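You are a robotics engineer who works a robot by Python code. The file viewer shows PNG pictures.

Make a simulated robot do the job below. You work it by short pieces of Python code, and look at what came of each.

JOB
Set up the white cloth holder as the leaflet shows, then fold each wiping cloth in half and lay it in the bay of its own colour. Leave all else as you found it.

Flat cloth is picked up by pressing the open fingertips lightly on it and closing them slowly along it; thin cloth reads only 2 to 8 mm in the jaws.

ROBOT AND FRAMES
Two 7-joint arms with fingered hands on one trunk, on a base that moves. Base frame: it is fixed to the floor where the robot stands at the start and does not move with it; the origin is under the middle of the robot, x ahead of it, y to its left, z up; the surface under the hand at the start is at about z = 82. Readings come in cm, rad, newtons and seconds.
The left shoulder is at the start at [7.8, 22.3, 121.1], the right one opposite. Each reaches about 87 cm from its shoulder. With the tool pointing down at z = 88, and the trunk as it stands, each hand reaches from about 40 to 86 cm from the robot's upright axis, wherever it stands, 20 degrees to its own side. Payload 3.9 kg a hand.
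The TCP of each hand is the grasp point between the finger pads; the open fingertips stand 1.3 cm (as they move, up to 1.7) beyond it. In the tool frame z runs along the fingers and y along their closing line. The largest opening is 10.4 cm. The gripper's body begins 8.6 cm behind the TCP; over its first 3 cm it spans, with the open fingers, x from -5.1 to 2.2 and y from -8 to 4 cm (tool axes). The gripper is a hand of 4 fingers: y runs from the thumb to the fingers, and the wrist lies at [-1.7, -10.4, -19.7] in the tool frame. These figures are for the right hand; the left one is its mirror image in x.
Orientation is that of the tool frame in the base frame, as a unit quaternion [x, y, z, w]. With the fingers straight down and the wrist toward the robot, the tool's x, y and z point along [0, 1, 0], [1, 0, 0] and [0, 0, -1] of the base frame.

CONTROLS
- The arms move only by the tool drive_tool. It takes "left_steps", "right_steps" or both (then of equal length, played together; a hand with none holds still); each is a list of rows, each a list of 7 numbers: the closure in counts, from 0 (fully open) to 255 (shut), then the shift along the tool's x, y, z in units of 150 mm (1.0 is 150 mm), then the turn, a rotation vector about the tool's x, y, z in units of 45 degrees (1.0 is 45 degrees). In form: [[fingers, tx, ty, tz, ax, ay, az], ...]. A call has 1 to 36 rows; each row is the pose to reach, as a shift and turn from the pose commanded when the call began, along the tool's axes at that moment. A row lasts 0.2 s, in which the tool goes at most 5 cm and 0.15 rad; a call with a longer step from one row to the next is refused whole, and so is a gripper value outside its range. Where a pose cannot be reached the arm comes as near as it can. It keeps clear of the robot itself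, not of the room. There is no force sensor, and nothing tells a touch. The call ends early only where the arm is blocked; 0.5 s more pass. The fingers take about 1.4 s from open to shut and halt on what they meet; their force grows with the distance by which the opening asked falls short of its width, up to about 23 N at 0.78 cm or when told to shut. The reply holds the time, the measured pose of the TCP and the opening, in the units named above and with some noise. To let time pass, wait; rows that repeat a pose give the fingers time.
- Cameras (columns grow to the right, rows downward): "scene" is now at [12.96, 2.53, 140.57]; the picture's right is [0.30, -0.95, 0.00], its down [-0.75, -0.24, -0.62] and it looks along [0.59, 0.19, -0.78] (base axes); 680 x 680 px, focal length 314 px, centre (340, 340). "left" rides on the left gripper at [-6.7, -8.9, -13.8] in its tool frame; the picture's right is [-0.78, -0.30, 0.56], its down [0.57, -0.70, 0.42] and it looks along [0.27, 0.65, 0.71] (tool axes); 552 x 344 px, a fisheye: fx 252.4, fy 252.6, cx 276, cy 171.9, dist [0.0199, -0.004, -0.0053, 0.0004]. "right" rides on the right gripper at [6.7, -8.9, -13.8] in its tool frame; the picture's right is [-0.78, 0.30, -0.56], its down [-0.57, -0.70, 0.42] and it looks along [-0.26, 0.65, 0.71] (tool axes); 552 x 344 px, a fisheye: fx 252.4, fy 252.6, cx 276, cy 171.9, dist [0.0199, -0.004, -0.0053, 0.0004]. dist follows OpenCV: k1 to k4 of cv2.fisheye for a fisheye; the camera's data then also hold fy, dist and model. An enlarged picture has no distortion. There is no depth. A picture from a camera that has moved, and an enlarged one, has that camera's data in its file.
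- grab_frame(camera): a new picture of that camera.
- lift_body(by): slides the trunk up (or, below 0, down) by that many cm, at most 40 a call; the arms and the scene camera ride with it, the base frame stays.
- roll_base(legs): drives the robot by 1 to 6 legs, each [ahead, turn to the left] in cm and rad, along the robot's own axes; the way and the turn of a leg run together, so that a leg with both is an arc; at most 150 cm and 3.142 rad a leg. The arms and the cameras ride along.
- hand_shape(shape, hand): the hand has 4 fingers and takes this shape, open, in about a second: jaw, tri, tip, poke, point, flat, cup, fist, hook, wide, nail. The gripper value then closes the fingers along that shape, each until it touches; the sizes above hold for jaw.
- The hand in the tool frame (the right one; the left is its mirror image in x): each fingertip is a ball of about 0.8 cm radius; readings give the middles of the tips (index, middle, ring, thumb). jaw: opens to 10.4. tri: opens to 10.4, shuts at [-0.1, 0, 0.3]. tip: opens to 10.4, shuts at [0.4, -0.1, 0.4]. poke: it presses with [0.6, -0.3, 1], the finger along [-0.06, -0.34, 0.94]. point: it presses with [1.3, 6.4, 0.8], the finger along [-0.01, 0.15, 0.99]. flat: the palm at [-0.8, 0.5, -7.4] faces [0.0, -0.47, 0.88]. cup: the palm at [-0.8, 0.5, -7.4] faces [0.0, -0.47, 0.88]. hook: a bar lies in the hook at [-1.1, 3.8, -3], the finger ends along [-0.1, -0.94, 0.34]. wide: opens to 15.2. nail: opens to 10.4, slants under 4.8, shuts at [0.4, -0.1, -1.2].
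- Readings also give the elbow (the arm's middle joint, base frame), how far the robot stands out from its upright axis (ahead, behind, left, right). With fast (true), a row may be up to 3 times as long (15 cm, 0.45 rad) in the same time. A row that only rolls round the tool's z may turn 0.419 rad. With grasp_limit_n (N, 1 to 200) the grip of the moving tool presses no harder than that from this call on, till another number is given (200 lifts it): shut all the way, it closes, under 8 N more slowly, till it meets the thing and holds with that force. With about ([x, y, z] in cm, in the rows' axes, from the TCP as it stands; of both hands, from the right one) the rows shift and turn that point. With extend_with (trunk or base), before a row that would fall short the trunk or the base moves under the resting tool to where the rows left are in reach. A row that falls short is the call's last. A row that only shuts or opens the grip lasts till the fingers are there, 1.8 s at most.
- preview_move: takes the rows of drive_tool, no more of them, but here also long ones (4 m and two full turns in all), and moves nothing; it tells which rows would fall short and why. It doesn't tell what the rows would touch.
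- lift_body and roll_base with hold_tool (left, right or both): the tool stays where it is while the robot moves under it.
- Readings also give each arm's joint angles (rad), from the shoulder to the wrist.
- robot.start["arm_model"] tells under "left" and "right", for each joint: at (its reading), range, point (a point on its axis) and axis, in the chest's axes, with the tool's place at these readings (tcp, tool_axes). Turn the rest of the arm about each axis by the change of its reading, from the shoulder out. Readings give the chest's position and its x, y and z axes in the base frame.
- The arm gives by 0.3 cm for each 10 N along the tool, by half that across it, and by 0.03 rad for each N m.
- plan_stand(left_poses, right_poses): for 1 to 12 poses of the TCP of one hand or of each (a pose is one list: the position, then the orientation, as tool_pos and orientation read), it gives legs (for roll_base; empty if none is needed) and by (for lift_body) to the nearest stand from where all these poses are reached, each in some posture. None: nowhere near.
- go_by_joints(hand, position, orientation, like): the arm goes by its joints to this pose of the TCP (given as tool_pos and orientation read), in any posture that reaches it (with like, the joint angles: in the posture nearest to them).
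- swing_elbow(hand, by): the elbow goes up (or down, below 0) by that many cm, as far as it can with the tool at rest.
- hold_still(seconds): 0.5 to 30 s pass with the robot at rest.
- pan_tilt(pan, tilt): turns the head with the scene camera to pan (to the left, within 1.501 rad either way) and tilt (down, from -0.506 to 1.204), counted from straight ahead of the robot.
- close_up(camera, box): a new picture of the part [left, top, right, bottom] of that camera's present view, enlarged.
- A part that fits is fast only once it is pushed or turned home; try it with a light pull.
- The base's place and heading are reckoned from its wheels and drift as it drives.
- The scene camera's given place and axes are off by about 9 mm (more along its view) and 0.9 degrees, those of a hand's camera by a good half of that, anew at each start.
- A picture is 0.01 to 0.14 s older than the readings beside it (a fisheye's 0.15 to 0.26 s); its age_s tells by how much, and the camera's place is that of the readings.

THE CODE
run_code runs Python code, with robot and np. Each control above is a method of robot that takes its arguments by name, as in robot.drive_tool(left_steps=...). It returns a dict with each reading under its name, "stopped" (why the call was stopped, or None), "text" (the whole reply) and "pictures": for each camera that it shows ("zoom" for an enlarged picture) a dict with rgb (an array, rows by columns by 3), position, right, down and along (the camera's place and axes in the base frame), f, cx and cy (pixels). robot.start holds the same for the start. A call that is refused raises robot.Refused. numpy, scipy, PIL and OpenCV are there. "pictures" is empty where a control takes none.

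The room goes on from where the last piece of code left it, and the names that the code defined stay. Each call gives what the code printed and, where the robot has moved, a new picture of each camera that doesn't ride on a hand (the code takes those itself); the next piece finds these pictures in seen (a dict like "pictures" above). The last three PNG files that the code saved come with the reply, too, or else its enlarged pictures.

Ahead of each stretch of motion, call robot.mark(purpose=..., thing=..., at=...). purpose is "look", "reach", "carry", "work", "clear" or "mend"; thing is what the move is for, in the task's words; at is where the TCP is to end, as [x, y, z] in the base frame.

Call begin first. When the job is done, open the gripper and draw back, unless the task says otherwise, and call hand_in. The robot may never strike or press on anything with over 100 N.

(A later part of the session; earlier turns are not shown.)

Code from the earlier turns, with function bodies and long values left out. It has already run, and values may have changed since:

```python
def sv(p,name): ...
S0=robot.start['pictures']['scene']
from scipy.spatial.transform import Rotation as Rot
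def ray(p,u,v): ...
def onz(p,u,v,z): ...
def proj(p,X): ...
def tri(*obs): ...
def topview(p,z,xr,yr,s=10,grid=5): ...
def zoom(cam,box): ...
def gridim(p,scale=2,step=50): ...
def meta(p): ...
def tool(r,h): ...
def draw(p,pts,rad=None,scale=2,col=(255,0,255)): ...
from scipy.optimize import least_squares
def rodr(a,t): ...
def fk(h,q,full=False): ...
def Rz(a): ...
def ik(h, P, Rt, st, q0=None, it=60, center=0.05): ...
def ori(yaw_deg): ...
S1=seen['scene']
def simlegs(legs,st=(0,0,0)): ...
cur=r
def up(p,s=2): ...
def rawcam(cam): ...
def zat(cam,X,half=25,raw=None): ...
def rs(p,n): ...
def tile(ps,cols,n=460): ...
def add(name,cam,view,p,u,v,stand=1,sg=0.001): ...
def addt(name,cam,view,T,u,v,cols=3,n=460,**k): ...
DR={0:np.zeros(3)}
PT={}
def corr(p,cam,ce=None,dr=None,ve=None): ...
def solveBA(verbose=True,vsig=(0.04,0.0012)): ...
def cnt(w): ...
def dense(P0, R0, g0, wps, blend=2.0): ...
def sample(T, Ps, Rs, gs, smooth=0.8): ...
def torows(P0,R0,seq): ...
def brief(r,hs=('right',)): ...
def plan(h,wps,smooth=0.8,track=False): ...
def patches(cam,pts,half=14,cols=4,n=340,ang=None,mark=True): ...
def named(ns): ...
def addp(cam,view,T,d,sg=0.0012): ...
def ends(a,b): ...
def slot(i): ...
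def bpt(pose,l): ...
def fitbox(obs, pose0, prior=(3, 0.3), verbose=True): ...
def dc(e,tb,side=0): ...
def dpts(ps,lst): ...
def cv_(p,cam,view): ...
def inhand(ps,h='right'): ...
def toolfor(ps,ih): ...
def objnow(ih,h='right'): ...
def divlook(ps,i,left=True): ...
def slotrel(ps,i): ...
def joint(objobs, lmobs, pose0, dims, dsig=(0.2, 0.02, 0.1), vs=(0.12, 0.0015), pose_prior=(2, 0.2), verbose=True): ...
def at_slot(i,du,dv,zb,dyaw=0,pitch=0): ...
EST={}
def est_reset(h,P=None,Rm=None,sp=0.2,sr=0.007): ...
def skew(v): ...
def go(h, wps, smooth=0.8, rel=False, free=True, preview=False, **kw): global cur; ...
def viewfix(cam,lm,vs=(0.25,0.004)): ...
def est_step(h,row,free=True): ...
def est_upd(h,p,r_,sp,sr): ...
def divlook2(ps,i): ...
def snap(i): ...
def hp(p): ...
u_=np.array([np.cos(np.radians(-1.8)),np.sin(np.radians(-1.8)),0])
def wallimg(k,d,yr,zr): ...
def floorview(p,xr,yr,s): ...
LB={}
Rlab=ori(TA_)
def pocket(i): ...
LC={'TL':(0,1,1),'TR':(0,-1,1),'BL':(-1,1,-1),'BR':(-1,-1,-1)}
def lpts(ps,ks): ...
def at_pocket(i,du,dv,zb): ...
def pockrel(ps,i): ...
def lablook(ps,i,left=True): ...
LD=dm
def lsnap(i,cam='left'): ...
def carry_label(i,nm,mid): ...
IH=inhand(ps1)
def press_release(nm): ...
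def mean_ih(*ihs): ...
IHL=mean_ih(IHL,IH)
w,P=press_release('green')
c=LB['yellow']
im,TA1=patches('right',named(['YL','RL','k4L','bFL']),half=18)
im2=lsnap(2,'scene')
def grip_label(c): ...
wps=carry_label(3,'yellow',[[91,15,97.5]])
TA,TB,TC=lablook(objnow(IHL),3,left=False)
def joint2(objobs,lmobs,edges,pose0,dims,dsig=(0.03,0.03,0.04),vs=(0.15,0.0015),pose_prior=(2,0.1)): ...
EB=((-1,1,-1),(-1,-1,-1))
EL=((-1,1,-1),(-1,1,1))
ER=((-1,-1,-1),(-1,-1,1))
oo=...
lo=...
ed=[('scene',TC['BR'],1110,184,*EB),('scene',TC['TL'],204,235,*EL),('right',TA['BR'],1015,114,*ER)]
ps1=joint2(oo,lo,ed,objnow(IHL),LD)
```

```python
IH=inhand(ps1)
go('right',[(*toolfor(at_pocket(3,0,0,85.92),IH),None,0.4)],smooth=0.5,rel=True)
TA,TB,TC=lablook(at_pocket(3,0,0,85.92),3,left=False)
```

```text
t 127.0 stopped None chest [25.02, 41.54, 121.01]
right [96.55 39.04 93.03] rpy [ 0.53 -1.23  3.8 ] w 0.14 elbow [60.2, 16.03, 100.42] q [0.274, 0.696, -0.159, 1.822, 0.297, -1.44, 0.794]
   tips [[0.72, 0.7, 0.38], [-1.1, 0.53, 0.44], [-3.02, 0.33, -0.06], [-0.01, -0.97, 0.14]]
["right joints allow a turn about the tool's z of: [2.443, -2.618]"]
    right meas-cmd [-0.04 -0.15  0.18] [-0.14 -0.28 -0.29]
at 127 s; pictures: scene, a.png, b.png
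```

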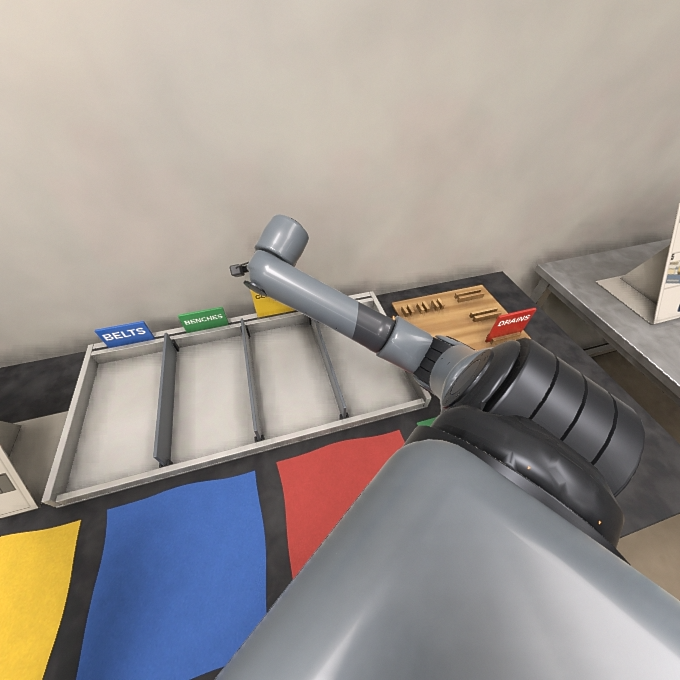

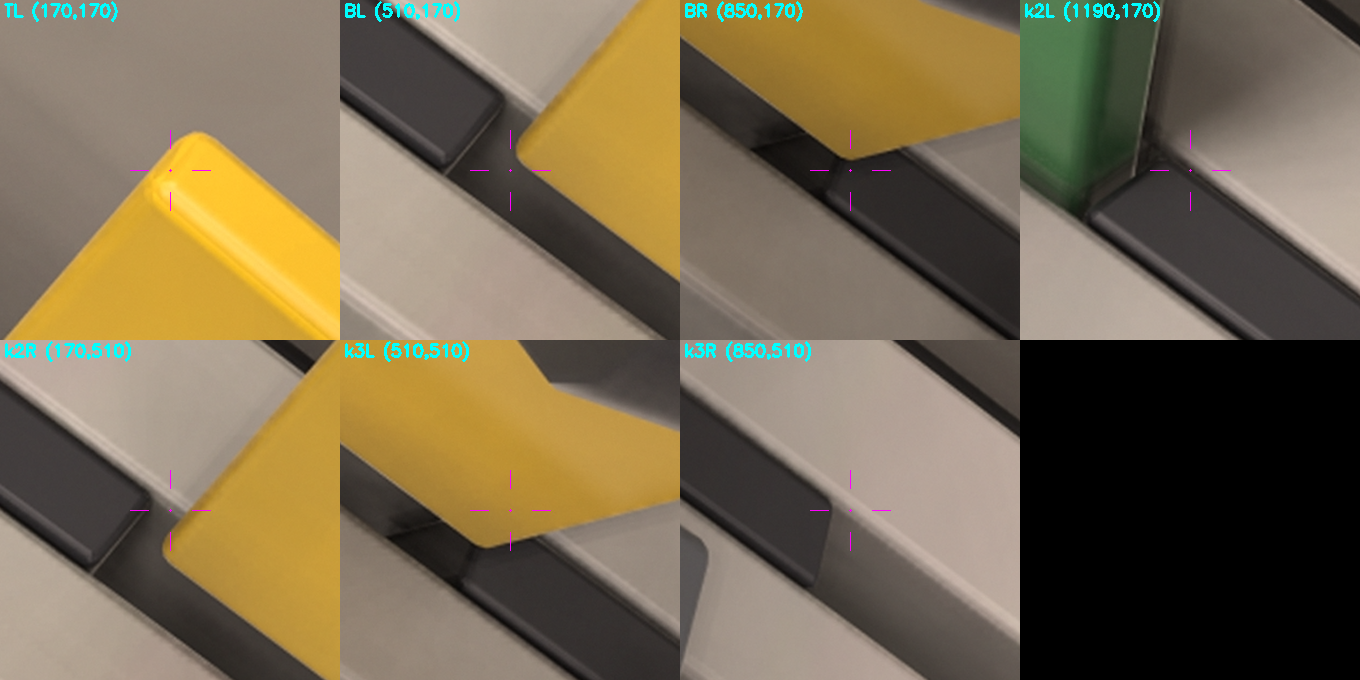

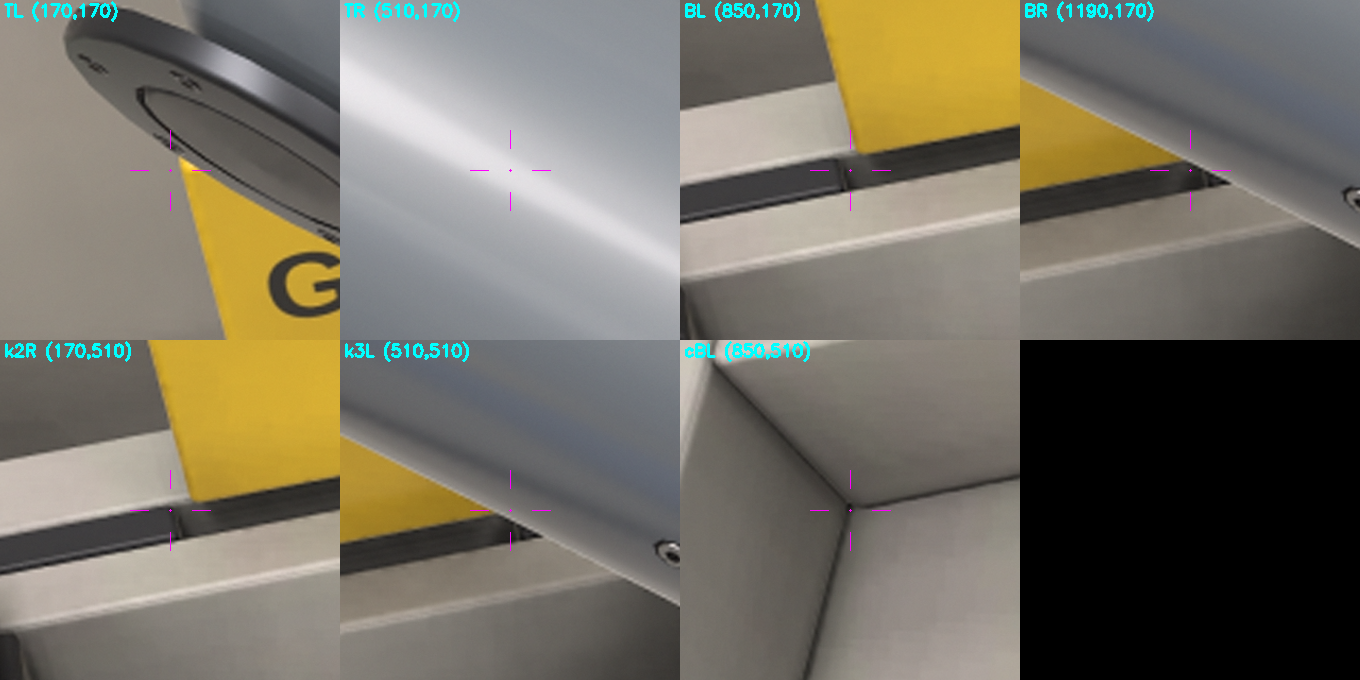

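```python
oo=[('right',TA['TL'],169,155,LC['TL']),('right',TA['BL'],514,158,LC['BL']),('right',TA['BR'],849,162,LC['BR']),('scene',TC['BL'],858,156,LC['BL'])]
lo=[('right',TA['k2R'],153,497,PT['k2R']),('right',TA['k3R'],834,503,PT['k3R']),('right',TA['k3L'],460,585,PT['k3L']-0.7*u_),('right',TA['k2R'],92,568,PT['k2R']-0.7*u_),('right',TA['k2L'],1087,218,PT['k2L']-0.7*u_),
('scene',TC['k2R'],173,505,PT['k2R']),('scene',TC['cBL'],850,507,PT['cBL'])]
ed=[('scene',TC['BR'],1180,161,*EB),('scene',TC['TL'],181,165,*EL),('right',TA['BR'],1015,118,*ER)]
ps1=joint2(oo,lo,ed,at_pocket(3,0,0,85.92),LD); pockrel(ps1,3)
IH=inhand(ps1)
go('right',[(*toolfor(at_pocket(3,0,0,85.9),IH),None,0.25),(*toolfor(at_pocket(3,0,0,85.0),IH),None,0.35)],smooth=0.4,rel=True,free=False)
TA,TB,TC=lablook(at_pocket(3,0,0,85.0),3,left=False)
```

```text
pose [96.46 39.05 90.42] [-0.02 -0.17 -2.  ] dims [0.55 9.93 8.88]
  res [0.01 0.01 0.01 0.01 0.04 0.01 0.03 0.   0.01 0.01 0.01 0.   0.01 0.  ]
  sd [0.06 0.03 0.08] [0.21 0.45 0.28]
L du 0.10 dv 4.86 z 85.98
R du 0.07 dv -5.08 z 85.98
t 128.5 stopped None chest [25.03, 41.54, 120.95]
right [96.56 39.31 91.87] rpy [ 0.62 -0.67  4.29] w 0.14 elbow [60.28, 15.73, 100.35] q [0.267, 0.705, -0.176, 1.812, 0.307, -1.415, 0.803]
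   tips [[0.72, 0.7, 0.38], [-1.1, 0.53, 0.44], [-3.02, 0.33, -0.06], [-0.01, -0.97, 0.14]]
["right joints allow a turn about the tool's z of: [2.443, -2.618]"]
    right meas-cmd [ 0.04  0.03 -0.02] [-0.1   0.15  0.02]
at 128 s; pictures: scene, a.png, b.png
```

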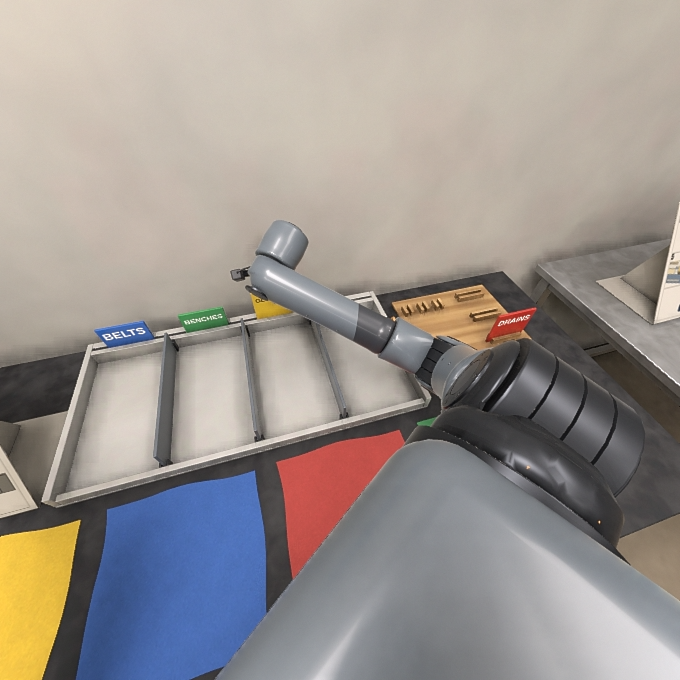

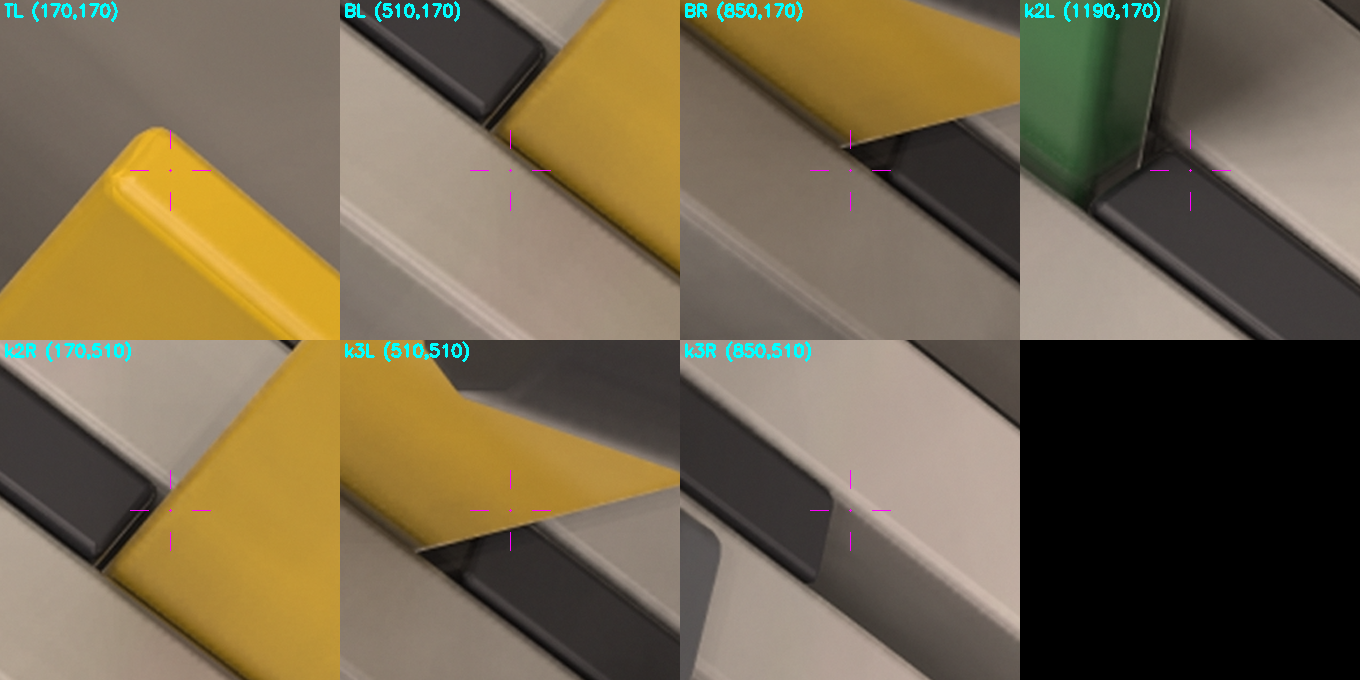

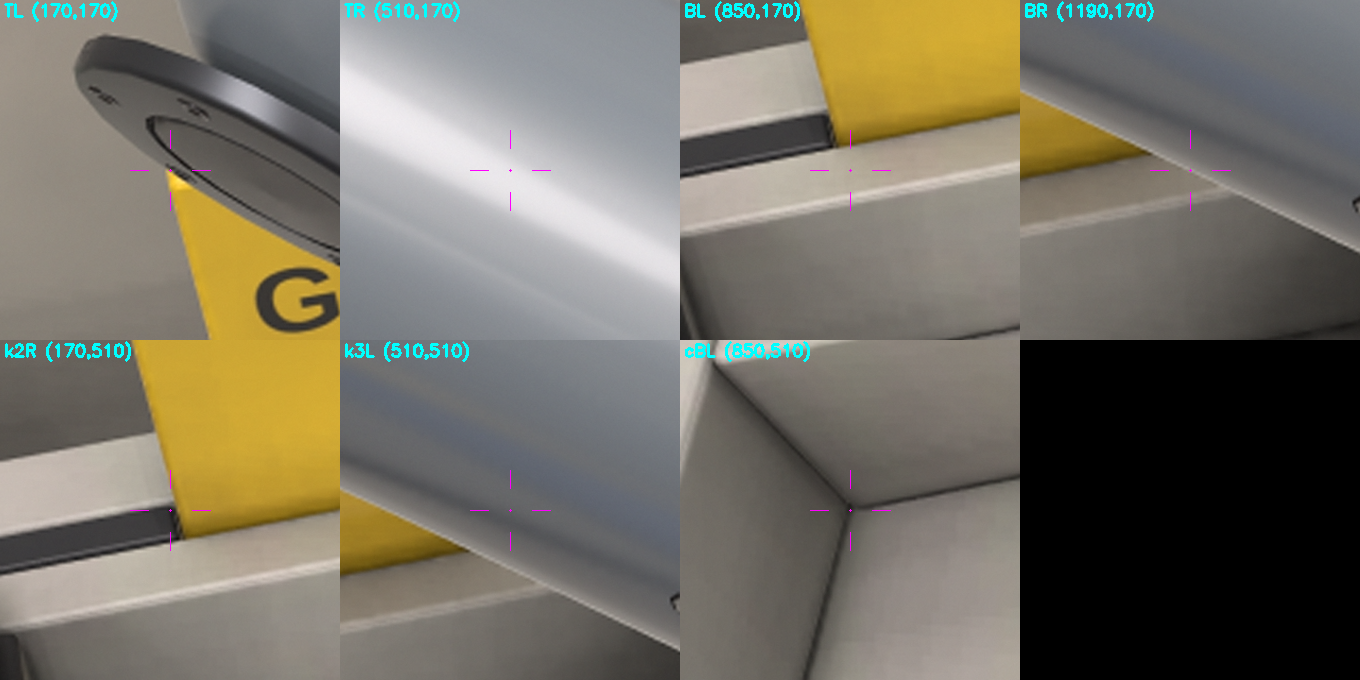

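```python
IHL=mean_ih(IHL,IH)
w,P=press_release('yellow'); c=LB['red']
robot.mark(purpose='reach',thing='red label',at=[float(c[0]),float(c[1]),89.5])
wps=w+[(P+[-3,-5,7.5],None,cnt(2.3)),([c[0]+4,c[1]+7,96.5],Rlab,None),([c[0],c[1],94.3],Rlab,None,3)]
go('right',wps,preview=True); go('right',wps)
im,TA1=patches('right',named(['RL','k4L','bFL','c_rFR']),half=18)
im2=lsnap(3,'scene'); sv(np.vstack([im,im2]),'a.png')
```

```text
t 130.2 stopped None chest [24.94, 41.41, 120.95]
right [96.45 39.23 89.25] rpy [ 0.77 -1.    4.45] w 0.14 elbow [59.52, 15.68, 99.81] q [0.236, 0.684, -0.197, 1.777, 0.272, -1.349, 0.813]
   tips [[0.72, 0.7, 0.38], [-1.1, 0.53, 0.44], [-3.02, 0.33, -0.06], [-0.01, -0.97, 0.14]]
["right joints allow a turn about the tool's z of: [2.269, -2.443]"]
    right meas-cmd [-0.07 -0.05  0.51] [ 0.08 -0.17  0.18]
23 every row is in reach
t 135.4 stopped None chest [24.98, 41.58, 120.9]
right [ 73.79 -13.55  94.26] rpy [-0.08  0.08 -1.78] w 2.38 elbow [34.59, 2.73, 103.71] q [-0.703, 0.557, 1.164, 1.883, 1.115, -1.33, -0.262]
   tips [[0.79, 1.9, 0.41], [-1.09, 1.89, 0.41], [-3.09, 2.01, -0.02], [-0.02, -2.0, 0.35]]
["right joints allow a turn about the tool's z of: [4.014, -2.793]"]
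    right meas-cmd [-0.24  0.19 -0.04] [-0.08  0.08  0.02]
at 135 s; pictures: scene, a.png
```

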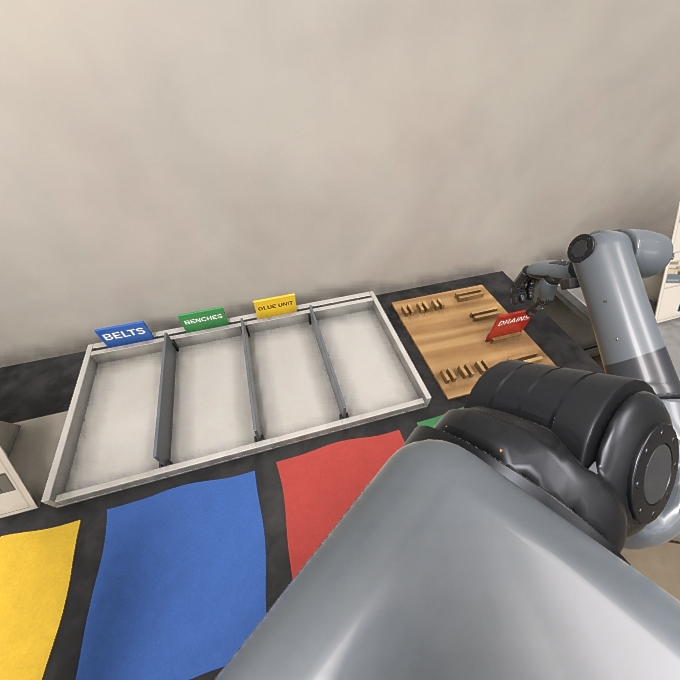

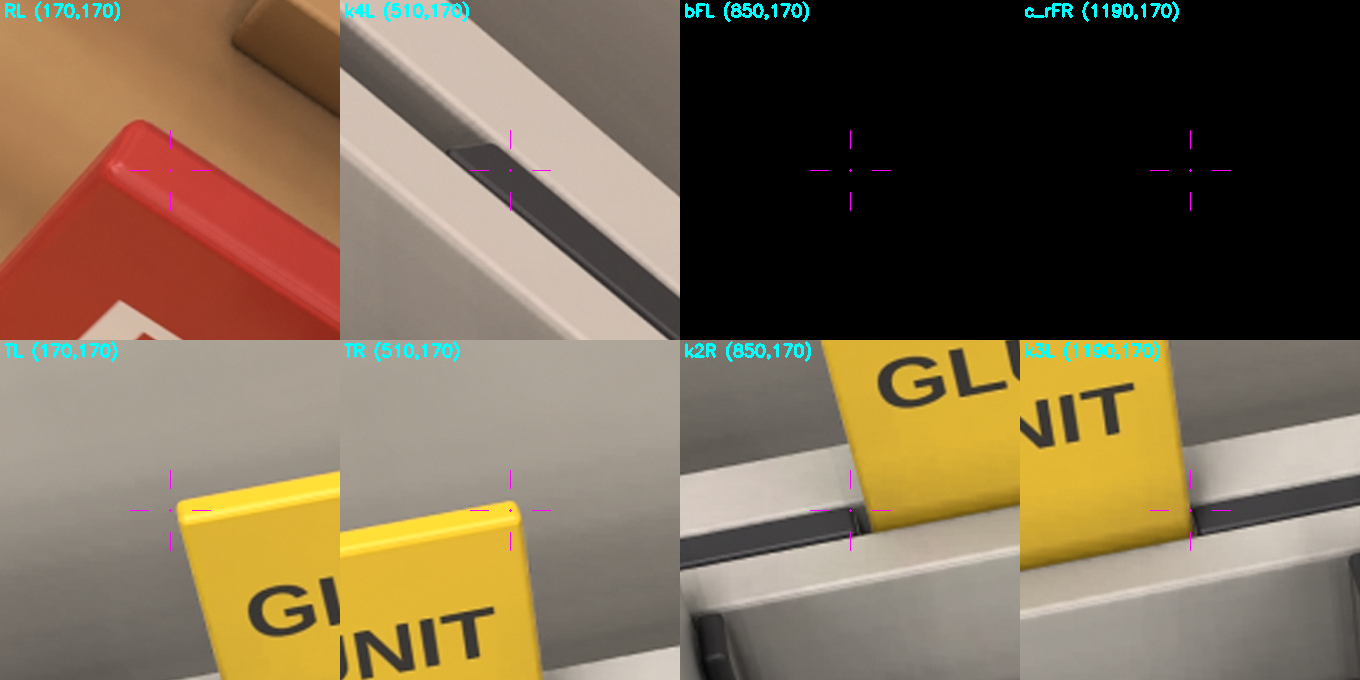

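```python
grip_label(LB['red']+[0.05,0.1,0])
assert cur['right_gripper_width']>0.05
wps=carry_label(4,'red',[])
go('right',wps,preview=True); go('right',wps)
TA,TB,TC=lablook(objnow(IHL),4,left=False)
```

```text
t 137.9 stopped None chest [25.0, 41.59, 120.9]
right [ 74.   -13.55  89.52] rpy [-0.24  0.08 -1.62] w 0.53 elbow [34.58, 4.23, 102.58] q [-0.674, 0.513, 1.094, 1.826, 1.07, -1.246, -0.319]
   tips [[0.77, 0.87, 0.27], [-1.08, 0.89, 0.39], [-2.95, 0.8, 0.02], [-0.03, -0.82, 0.12]]
["right joints allow a turn about the tool's z of: [3.84, -2.793]"]
    right meas-cmd [-0.08  0.09 -0.08] [-0.24  0.08  0.18]
19 every row is in reach
t 141.8 stopped None chest [25.0, 41.6, 120.9]
right [96.07 22.11 93.33] rpy [ 0.85 -1.4   3.07] w 0.48 elbow [54.02, 7.39, 101.7] q [-0.072, 0.827, 0.227, 1.913, 0.541, -1.312, 0.557]
   tips [[0.77, 1.0, 0.35], [-1.05, 0.85, 0.46], [-3.03, 0.69, 0.05], [0.13, -0.71, 0.12]]
["right joints allow a turn about the tool's z of: [3.142, -3.491]"]
    right meas-cmd [ 0.18  0.01 -0.12] [ 0.08  0.32 -0.08]
at 142 s; pictures: scene, a.png, b.png
```

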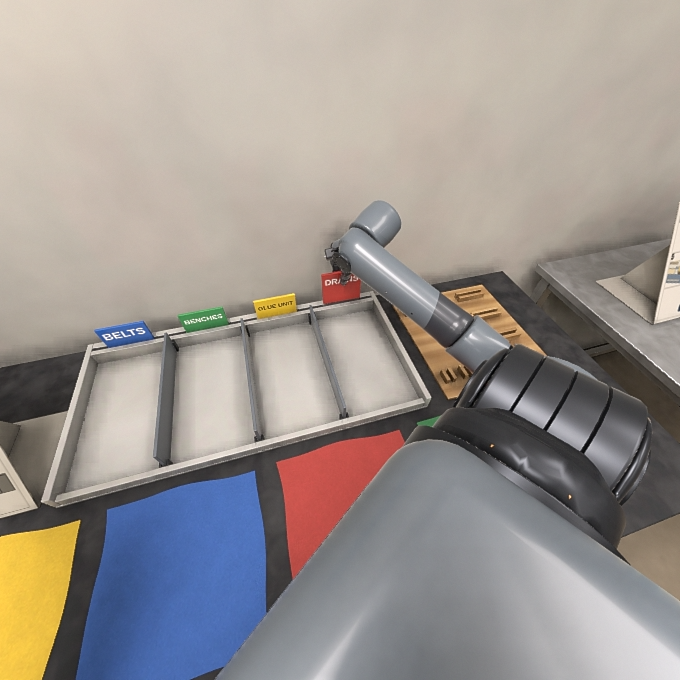

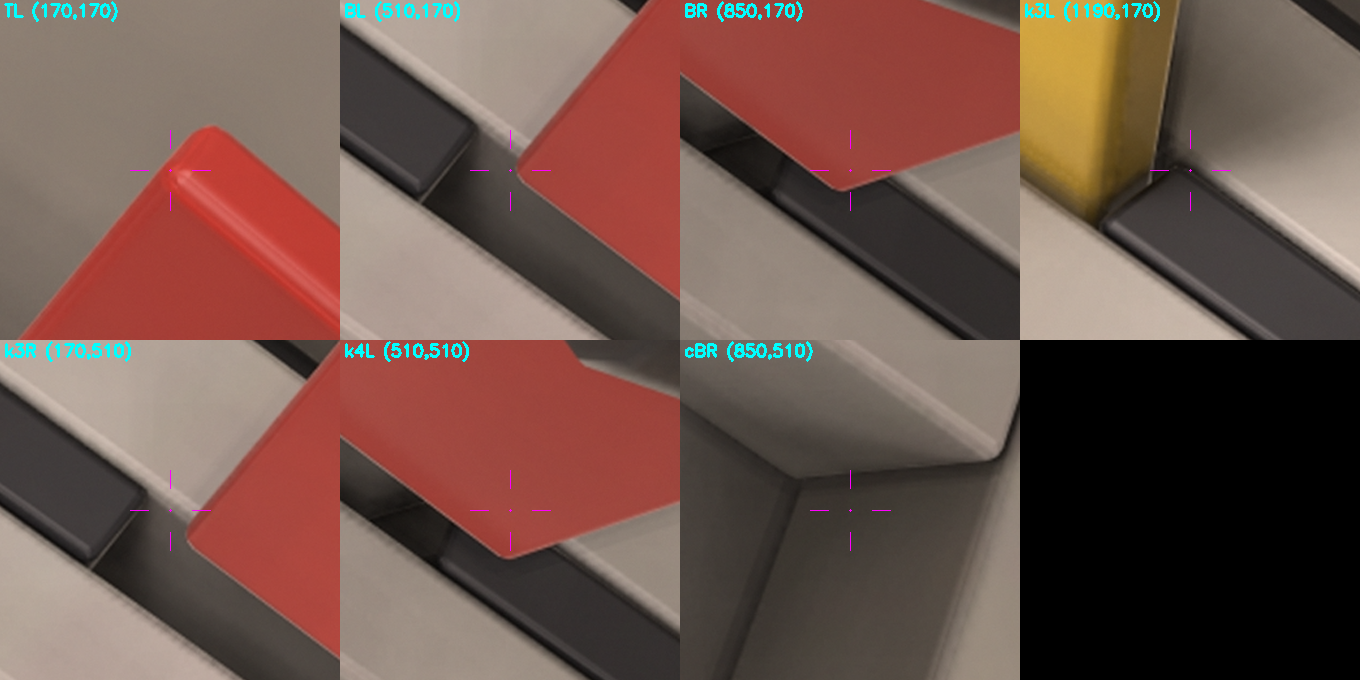

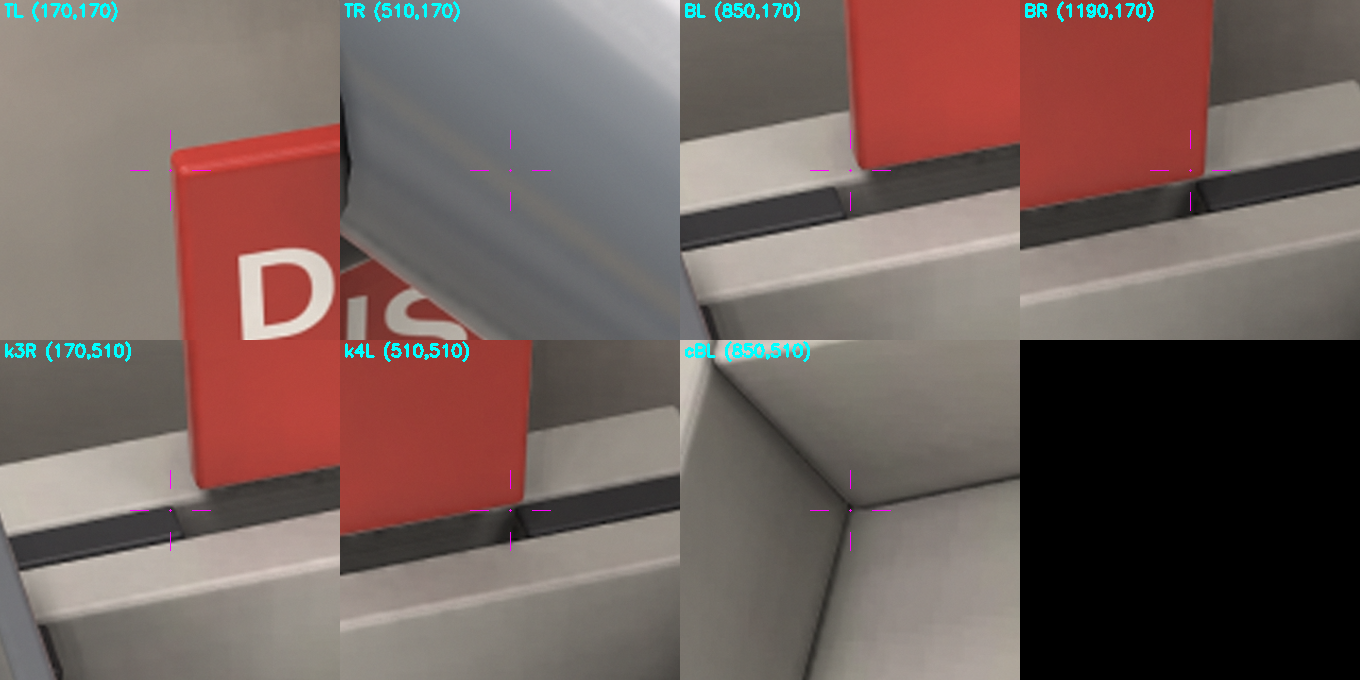

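```python
oo=[('right',TA['TL'],186,145,LC['TL']),('right',TA['BL'],514,175,LC['BL']),('right',TA['BR'],839,193,LC['BR']),('scene',TC['BL'],860,171,LC['BL']),('scene',TC['BR'],1204,175,LC['BR']),('scene',TC['TL'],174,161,LC['TL'])]
lo=[('right',TA['k3R'],150,492,PT['k3R']),('right',TA['k4L'],436,562,PT['k4L']-0.7*u_),('right',TA['k3R'],90,564,PT['k3R']-0.7*u_),('right',TA['k3L'],1099,226,PT['k3L']-0.7*u_),('right',TA['cBR'],798,479,PT['cBR']),
('scene',TC['k3R'],172,506,PT['k3R']),('scene',TC['k4L'],513,507,PT['k4L']),('scene',TC['cBL'],850,507,PT['cBL'])]
ed=[('right',TA['BR'],1015,132,*ER)]
ps1=joint2(oo,lo,ed,objnow(IHL),LD); pockrel(ps1,4)
IH=inhand(ps1)
go('right',[(*toolfor(at_pocket(4,0,0,85.92),IH),None,0.4)],smooth=0.5,rel=True)
TA,TB,TC=lablook(at_pocket(4,0,0,85.92),4,left=False)
```

```text
pose [96.04 21.97 90.81] [-0.68  2.52 -3.52] dims [0.55 9.95 8.88]
  res [0.06 0.01 0.09 0.07 0.09 0.05 0.04 0.05 0.01 0.05 0.15 0.08 0.09 0.01 0.05]
  sd [0.06 0.03 0.07] [0.2  0.43 0.29]
L du 0.14 dv 4.72 z 86.31
R du -0.15 dv -5.20 z 86.43
t 142.9 stopped None chest [24.98, 41.6, 120.9]
right [95.56 22.19 93.14] rpy [ 1.11 -4.59  4.82] w 0.46 elbow [53.01, 7.31, 101.15] q [-0.122, 0.801, 0.239, 1.95, 0.513, -1.246, 0.536]
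   tips [[0.77, 1.0, 0.35], [-1.05, 0.85, 0.46], [-3.03, 0.69, 0.05], [0.13, -0.71, 0.12]]
["right joints allow a turn about the tool's z of: [1.396, -3.491]"]
    right meas-cmd [-0.06 -0.08  0.16] [-0.01 -0.32 -0.01]
at 143 s; pictures: scene, a.png, b.png
```

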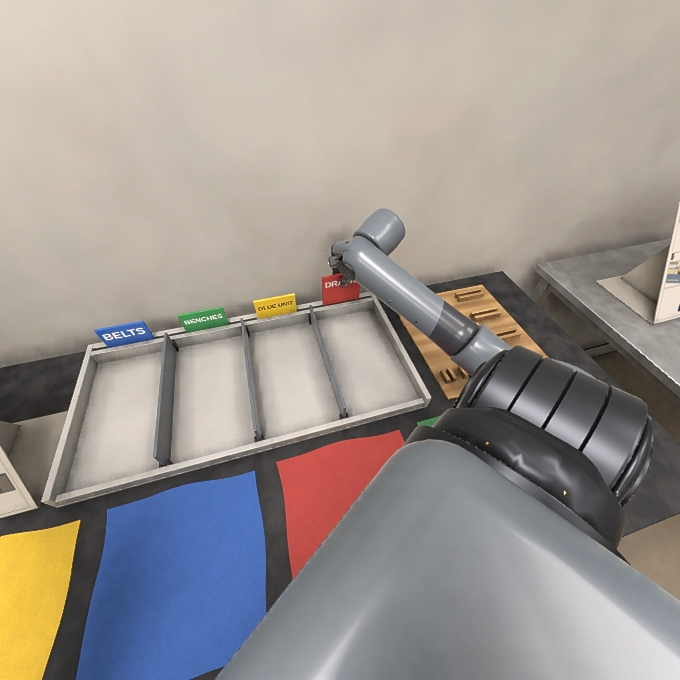

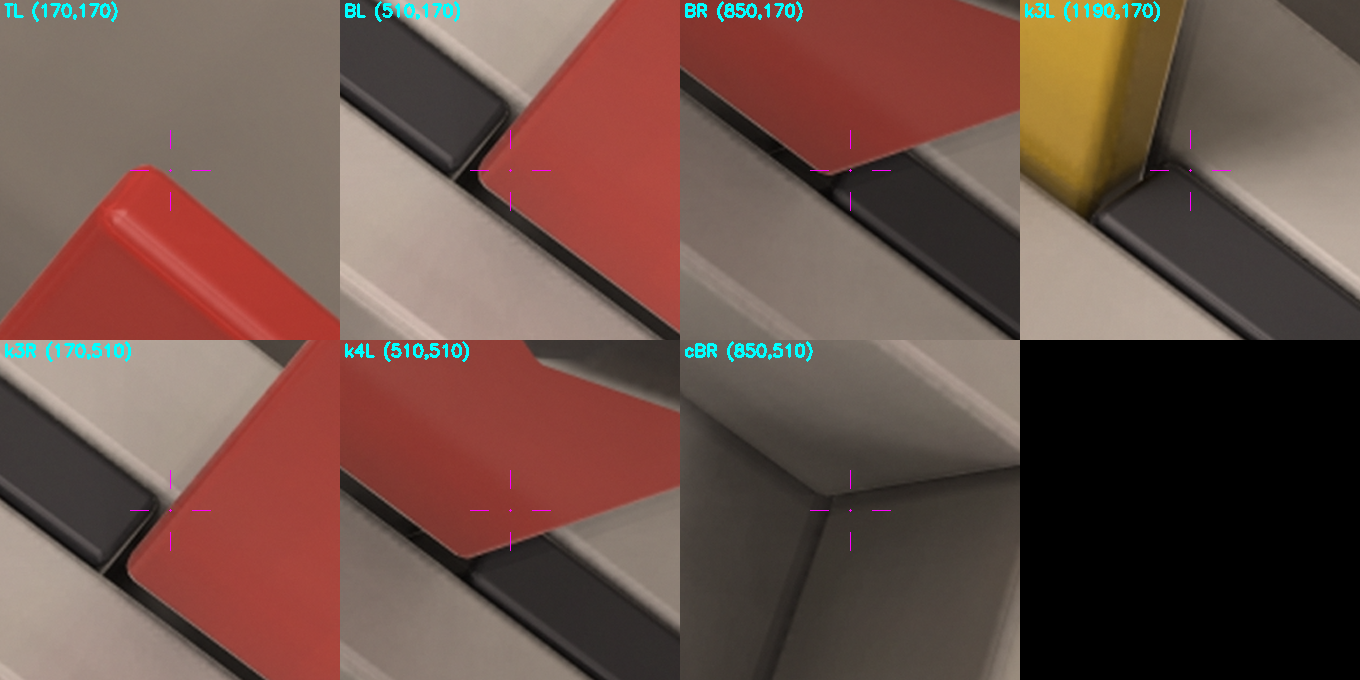

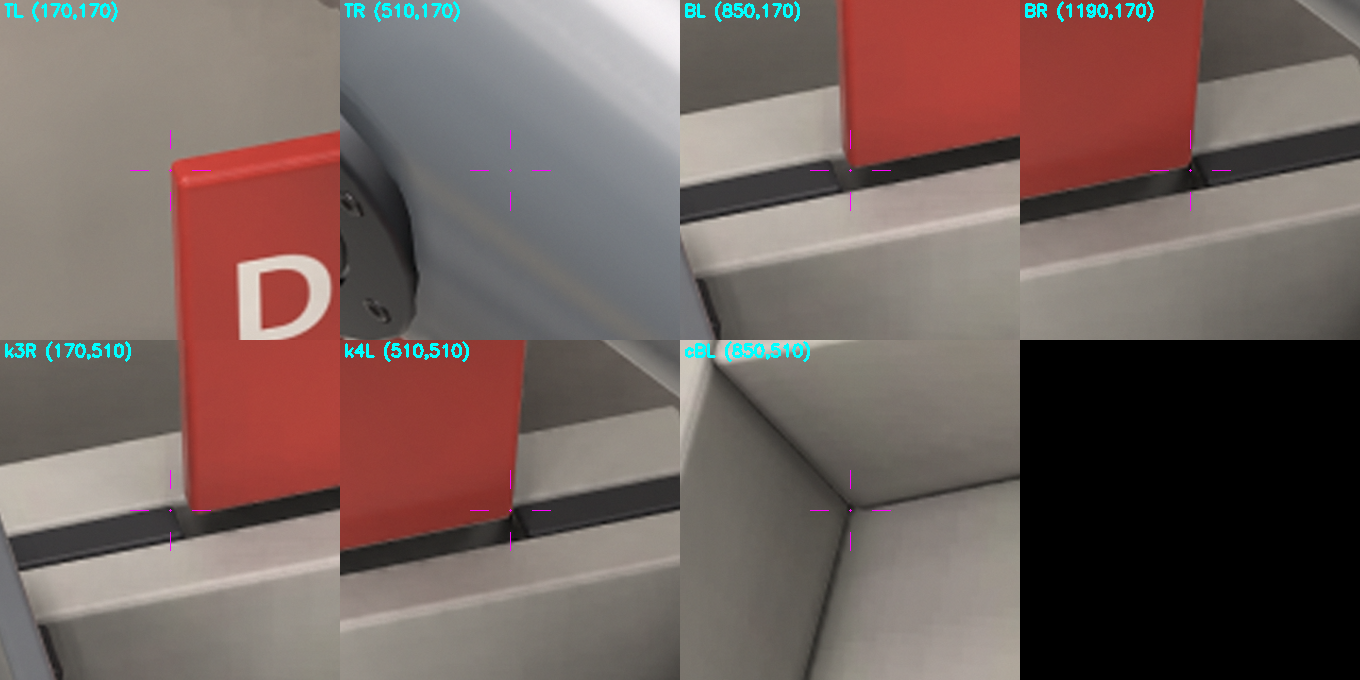

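```python
oo=[('right',TA['TL'],123,185,LC['TL']),('right',TA['BL'],476,180,LC['BL']),('right',TA['BR'],829,178,LC['BR']),('scene',TC['BL'],850,169,LC['BL']),('scene',TC['BR'],1191,165,LC['BR']),('scene',TC['TL'],175,171,LC['TL'])]
lo=[('right',TA['k3R'],162,500,PT['k3R']),('right',TA['k4L'],469,577,PT['k4L']-0.7*u_),('right',TA['k3R'],102,570,PT['k3R']-0.7*u_),('right',TA['k3L'],1091,215,PT['k3L']-0.7*u_),
('scene',TC['k3R'],172,506,PT['k3R']),('scene',TC['k4L'],514,507,PT['k4L']),('scene',TC['cBL'],850,507,PT['cBL'])]
ed=[('right',TA['BR'],1015,111,*ER)]
ps1=joint2(oo,lo,ed,at_pocket(4,0,0,85.92),LD); pockrel(ps1,4)
IH=inhand(ps1)
go('right',[(*toolfor(at_pocket(4,0,0,85.9),IH),None,0.25),(*toolfor(at_pocket(4,0,0,85.0),IH),None,0.35)],smooth=0.4,rel=True,free=False)
TA,TB,TC=lablook(at_pocket(4,0,0,85.0),4,left=False)
```

```text
pose [95.56 22.24 90.53] [ 0.21 -0.81 -1.18] dims [0.55 9.92 8.88]
  res [0.02 0.03 0.03 0.02 0.02 0.02 0.05 0.02 0.02 0.05 0.01 0.04 0.   0.02]
  sd [0.06 0.03 0.07] [0.2  0.41 0.28]
L du -0.29 dv 5.05 z 86.11
R du -0.18 dv -4.88 z 86.07
t 144.7 stopped None chest [24.99, 41.6, 120.9]
right [95.75 22.1  92.05] rpy [ 1.   -3.44  4.43] w 0.46 elbow [53.03, 7.48, 101.02] q [-0.106, 0.798, 0.222, 1.918, 0.511, -1.243, 0.539]
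   tips [[0.77, 1.0, 0.35], [-1.05, 0.85, 0.46], [-3.03, 0.69, 0.05], [0.13, -0.71, 0.12]]
["right joints allow a turn about the tool's z of: [3.142, -3.491]"]
    right meas-cmd [-0.18 -0.1   0.14] [-0.01  0.02  0.21]
at 145 s; pictures: scene, a.png, b.png
```

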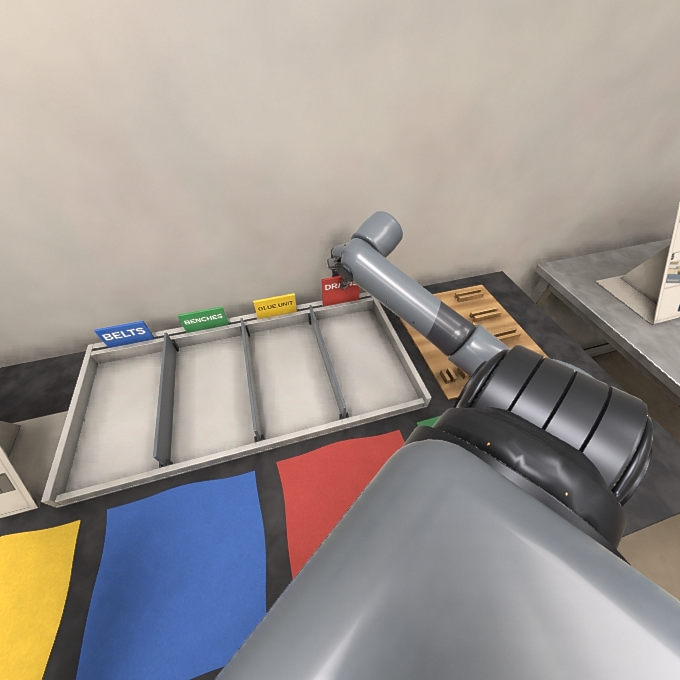

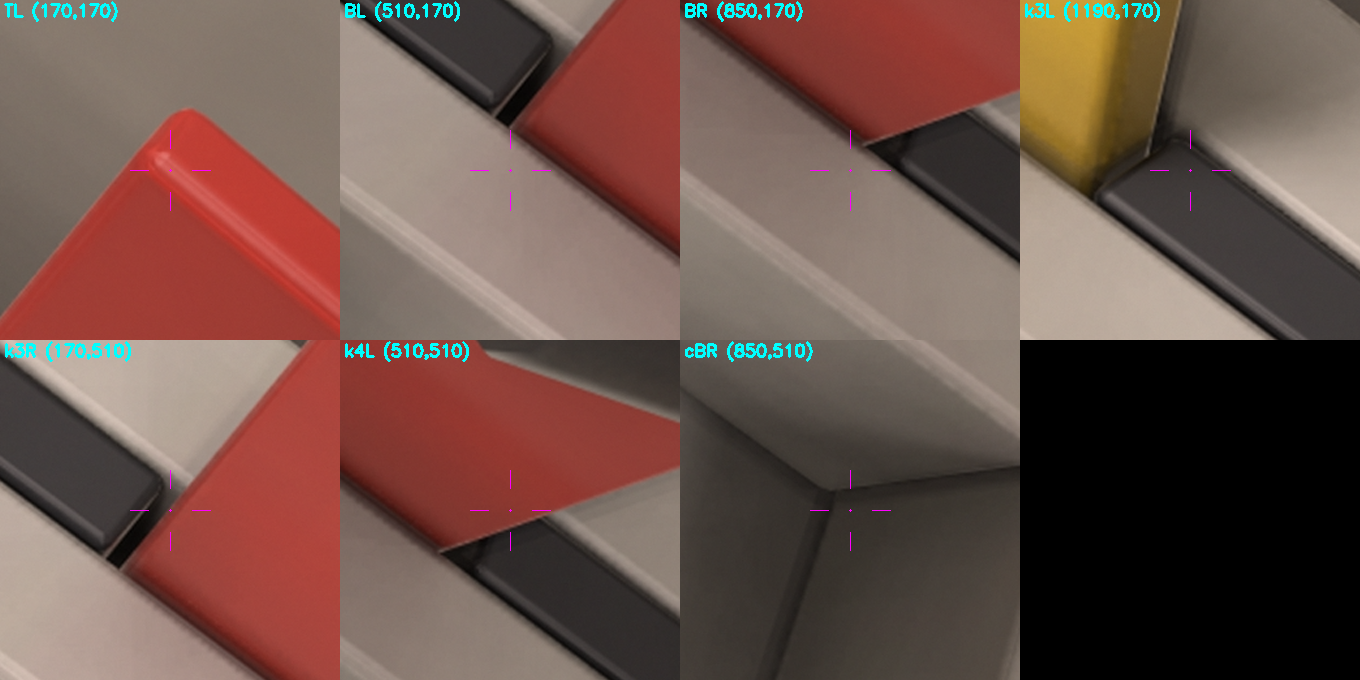

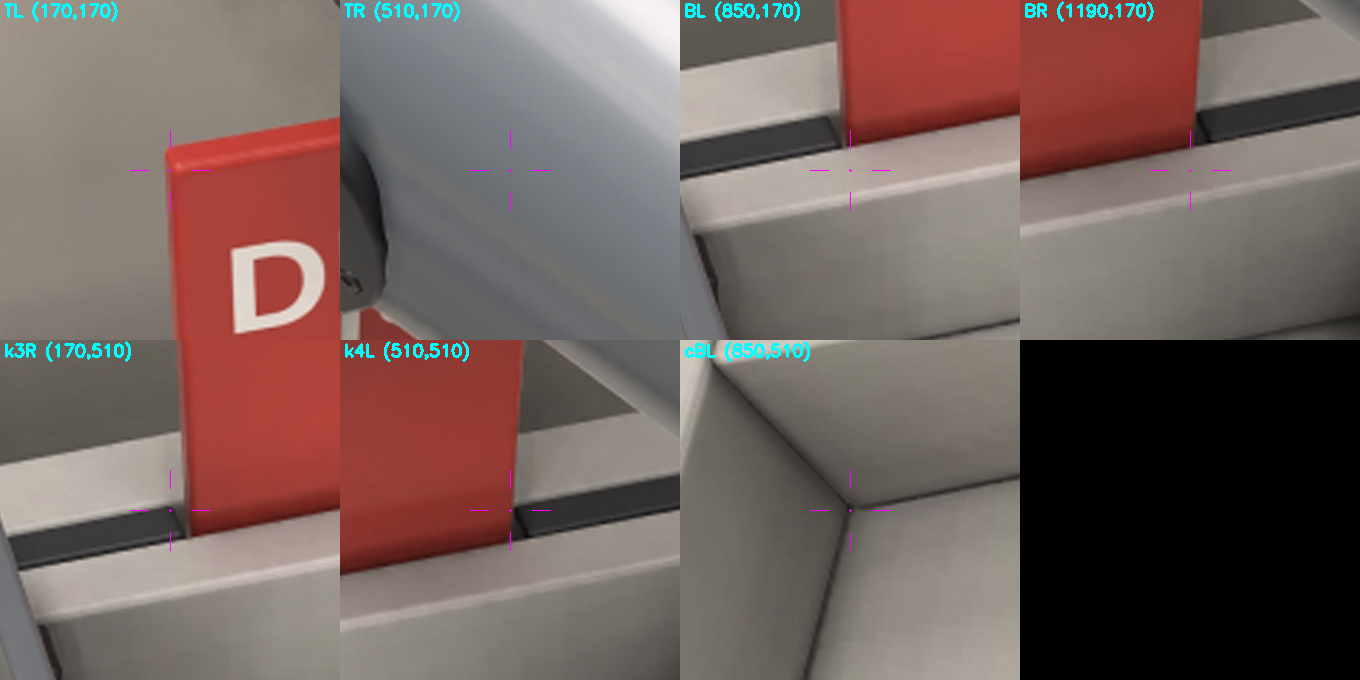

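```python
P=EST['right'][0]
robot.mark(purpose='work',thing='red label',at=[float(P[0]),float(P[1]),float(P[2]-2.8)])
go('right',[(P+[0,0,-3.35],None,None,0.7)],smooth=0.4,free=False)
sv(lsnap(4,'scene'),'a.png')
ZC=81.88
sv(topview(corr(S0,'scene',dr=DR[0]),ZC,(25,70),(-15,115),s=10),'b.png')
sv(topview(corr(S1,'scene',dr=DR[0]),ZC,(25,70),(-15,115),s=10),'c.png')
```

```text
t 146.3 stopped None chest [24.85, 41.53, 121.02]
right [95.9  22.19 89.3 ] rpy [ 0.75 -3.84  4.36] w 0.47 elbow [52.01, 7.56, 100.59] q [-0.124, 0.775, 0.182, 1.874, 0.471, -1.162, 0.545]
   tips [[0.77, 1.0, 0.35], [-1.08, 0.78, 0.27], [-3.03, 0.69, 0.05], [0.13, -0.71, 0.12]]
["right joints allow a turn about the tool's z of: [3.142, -3.491]"]
    right meas-cmd [-0.03 -0.01  0.74] [-0.23 -0.4   0.12]
at 146 s; pictures: scene, a.png, b.png, c.png
```

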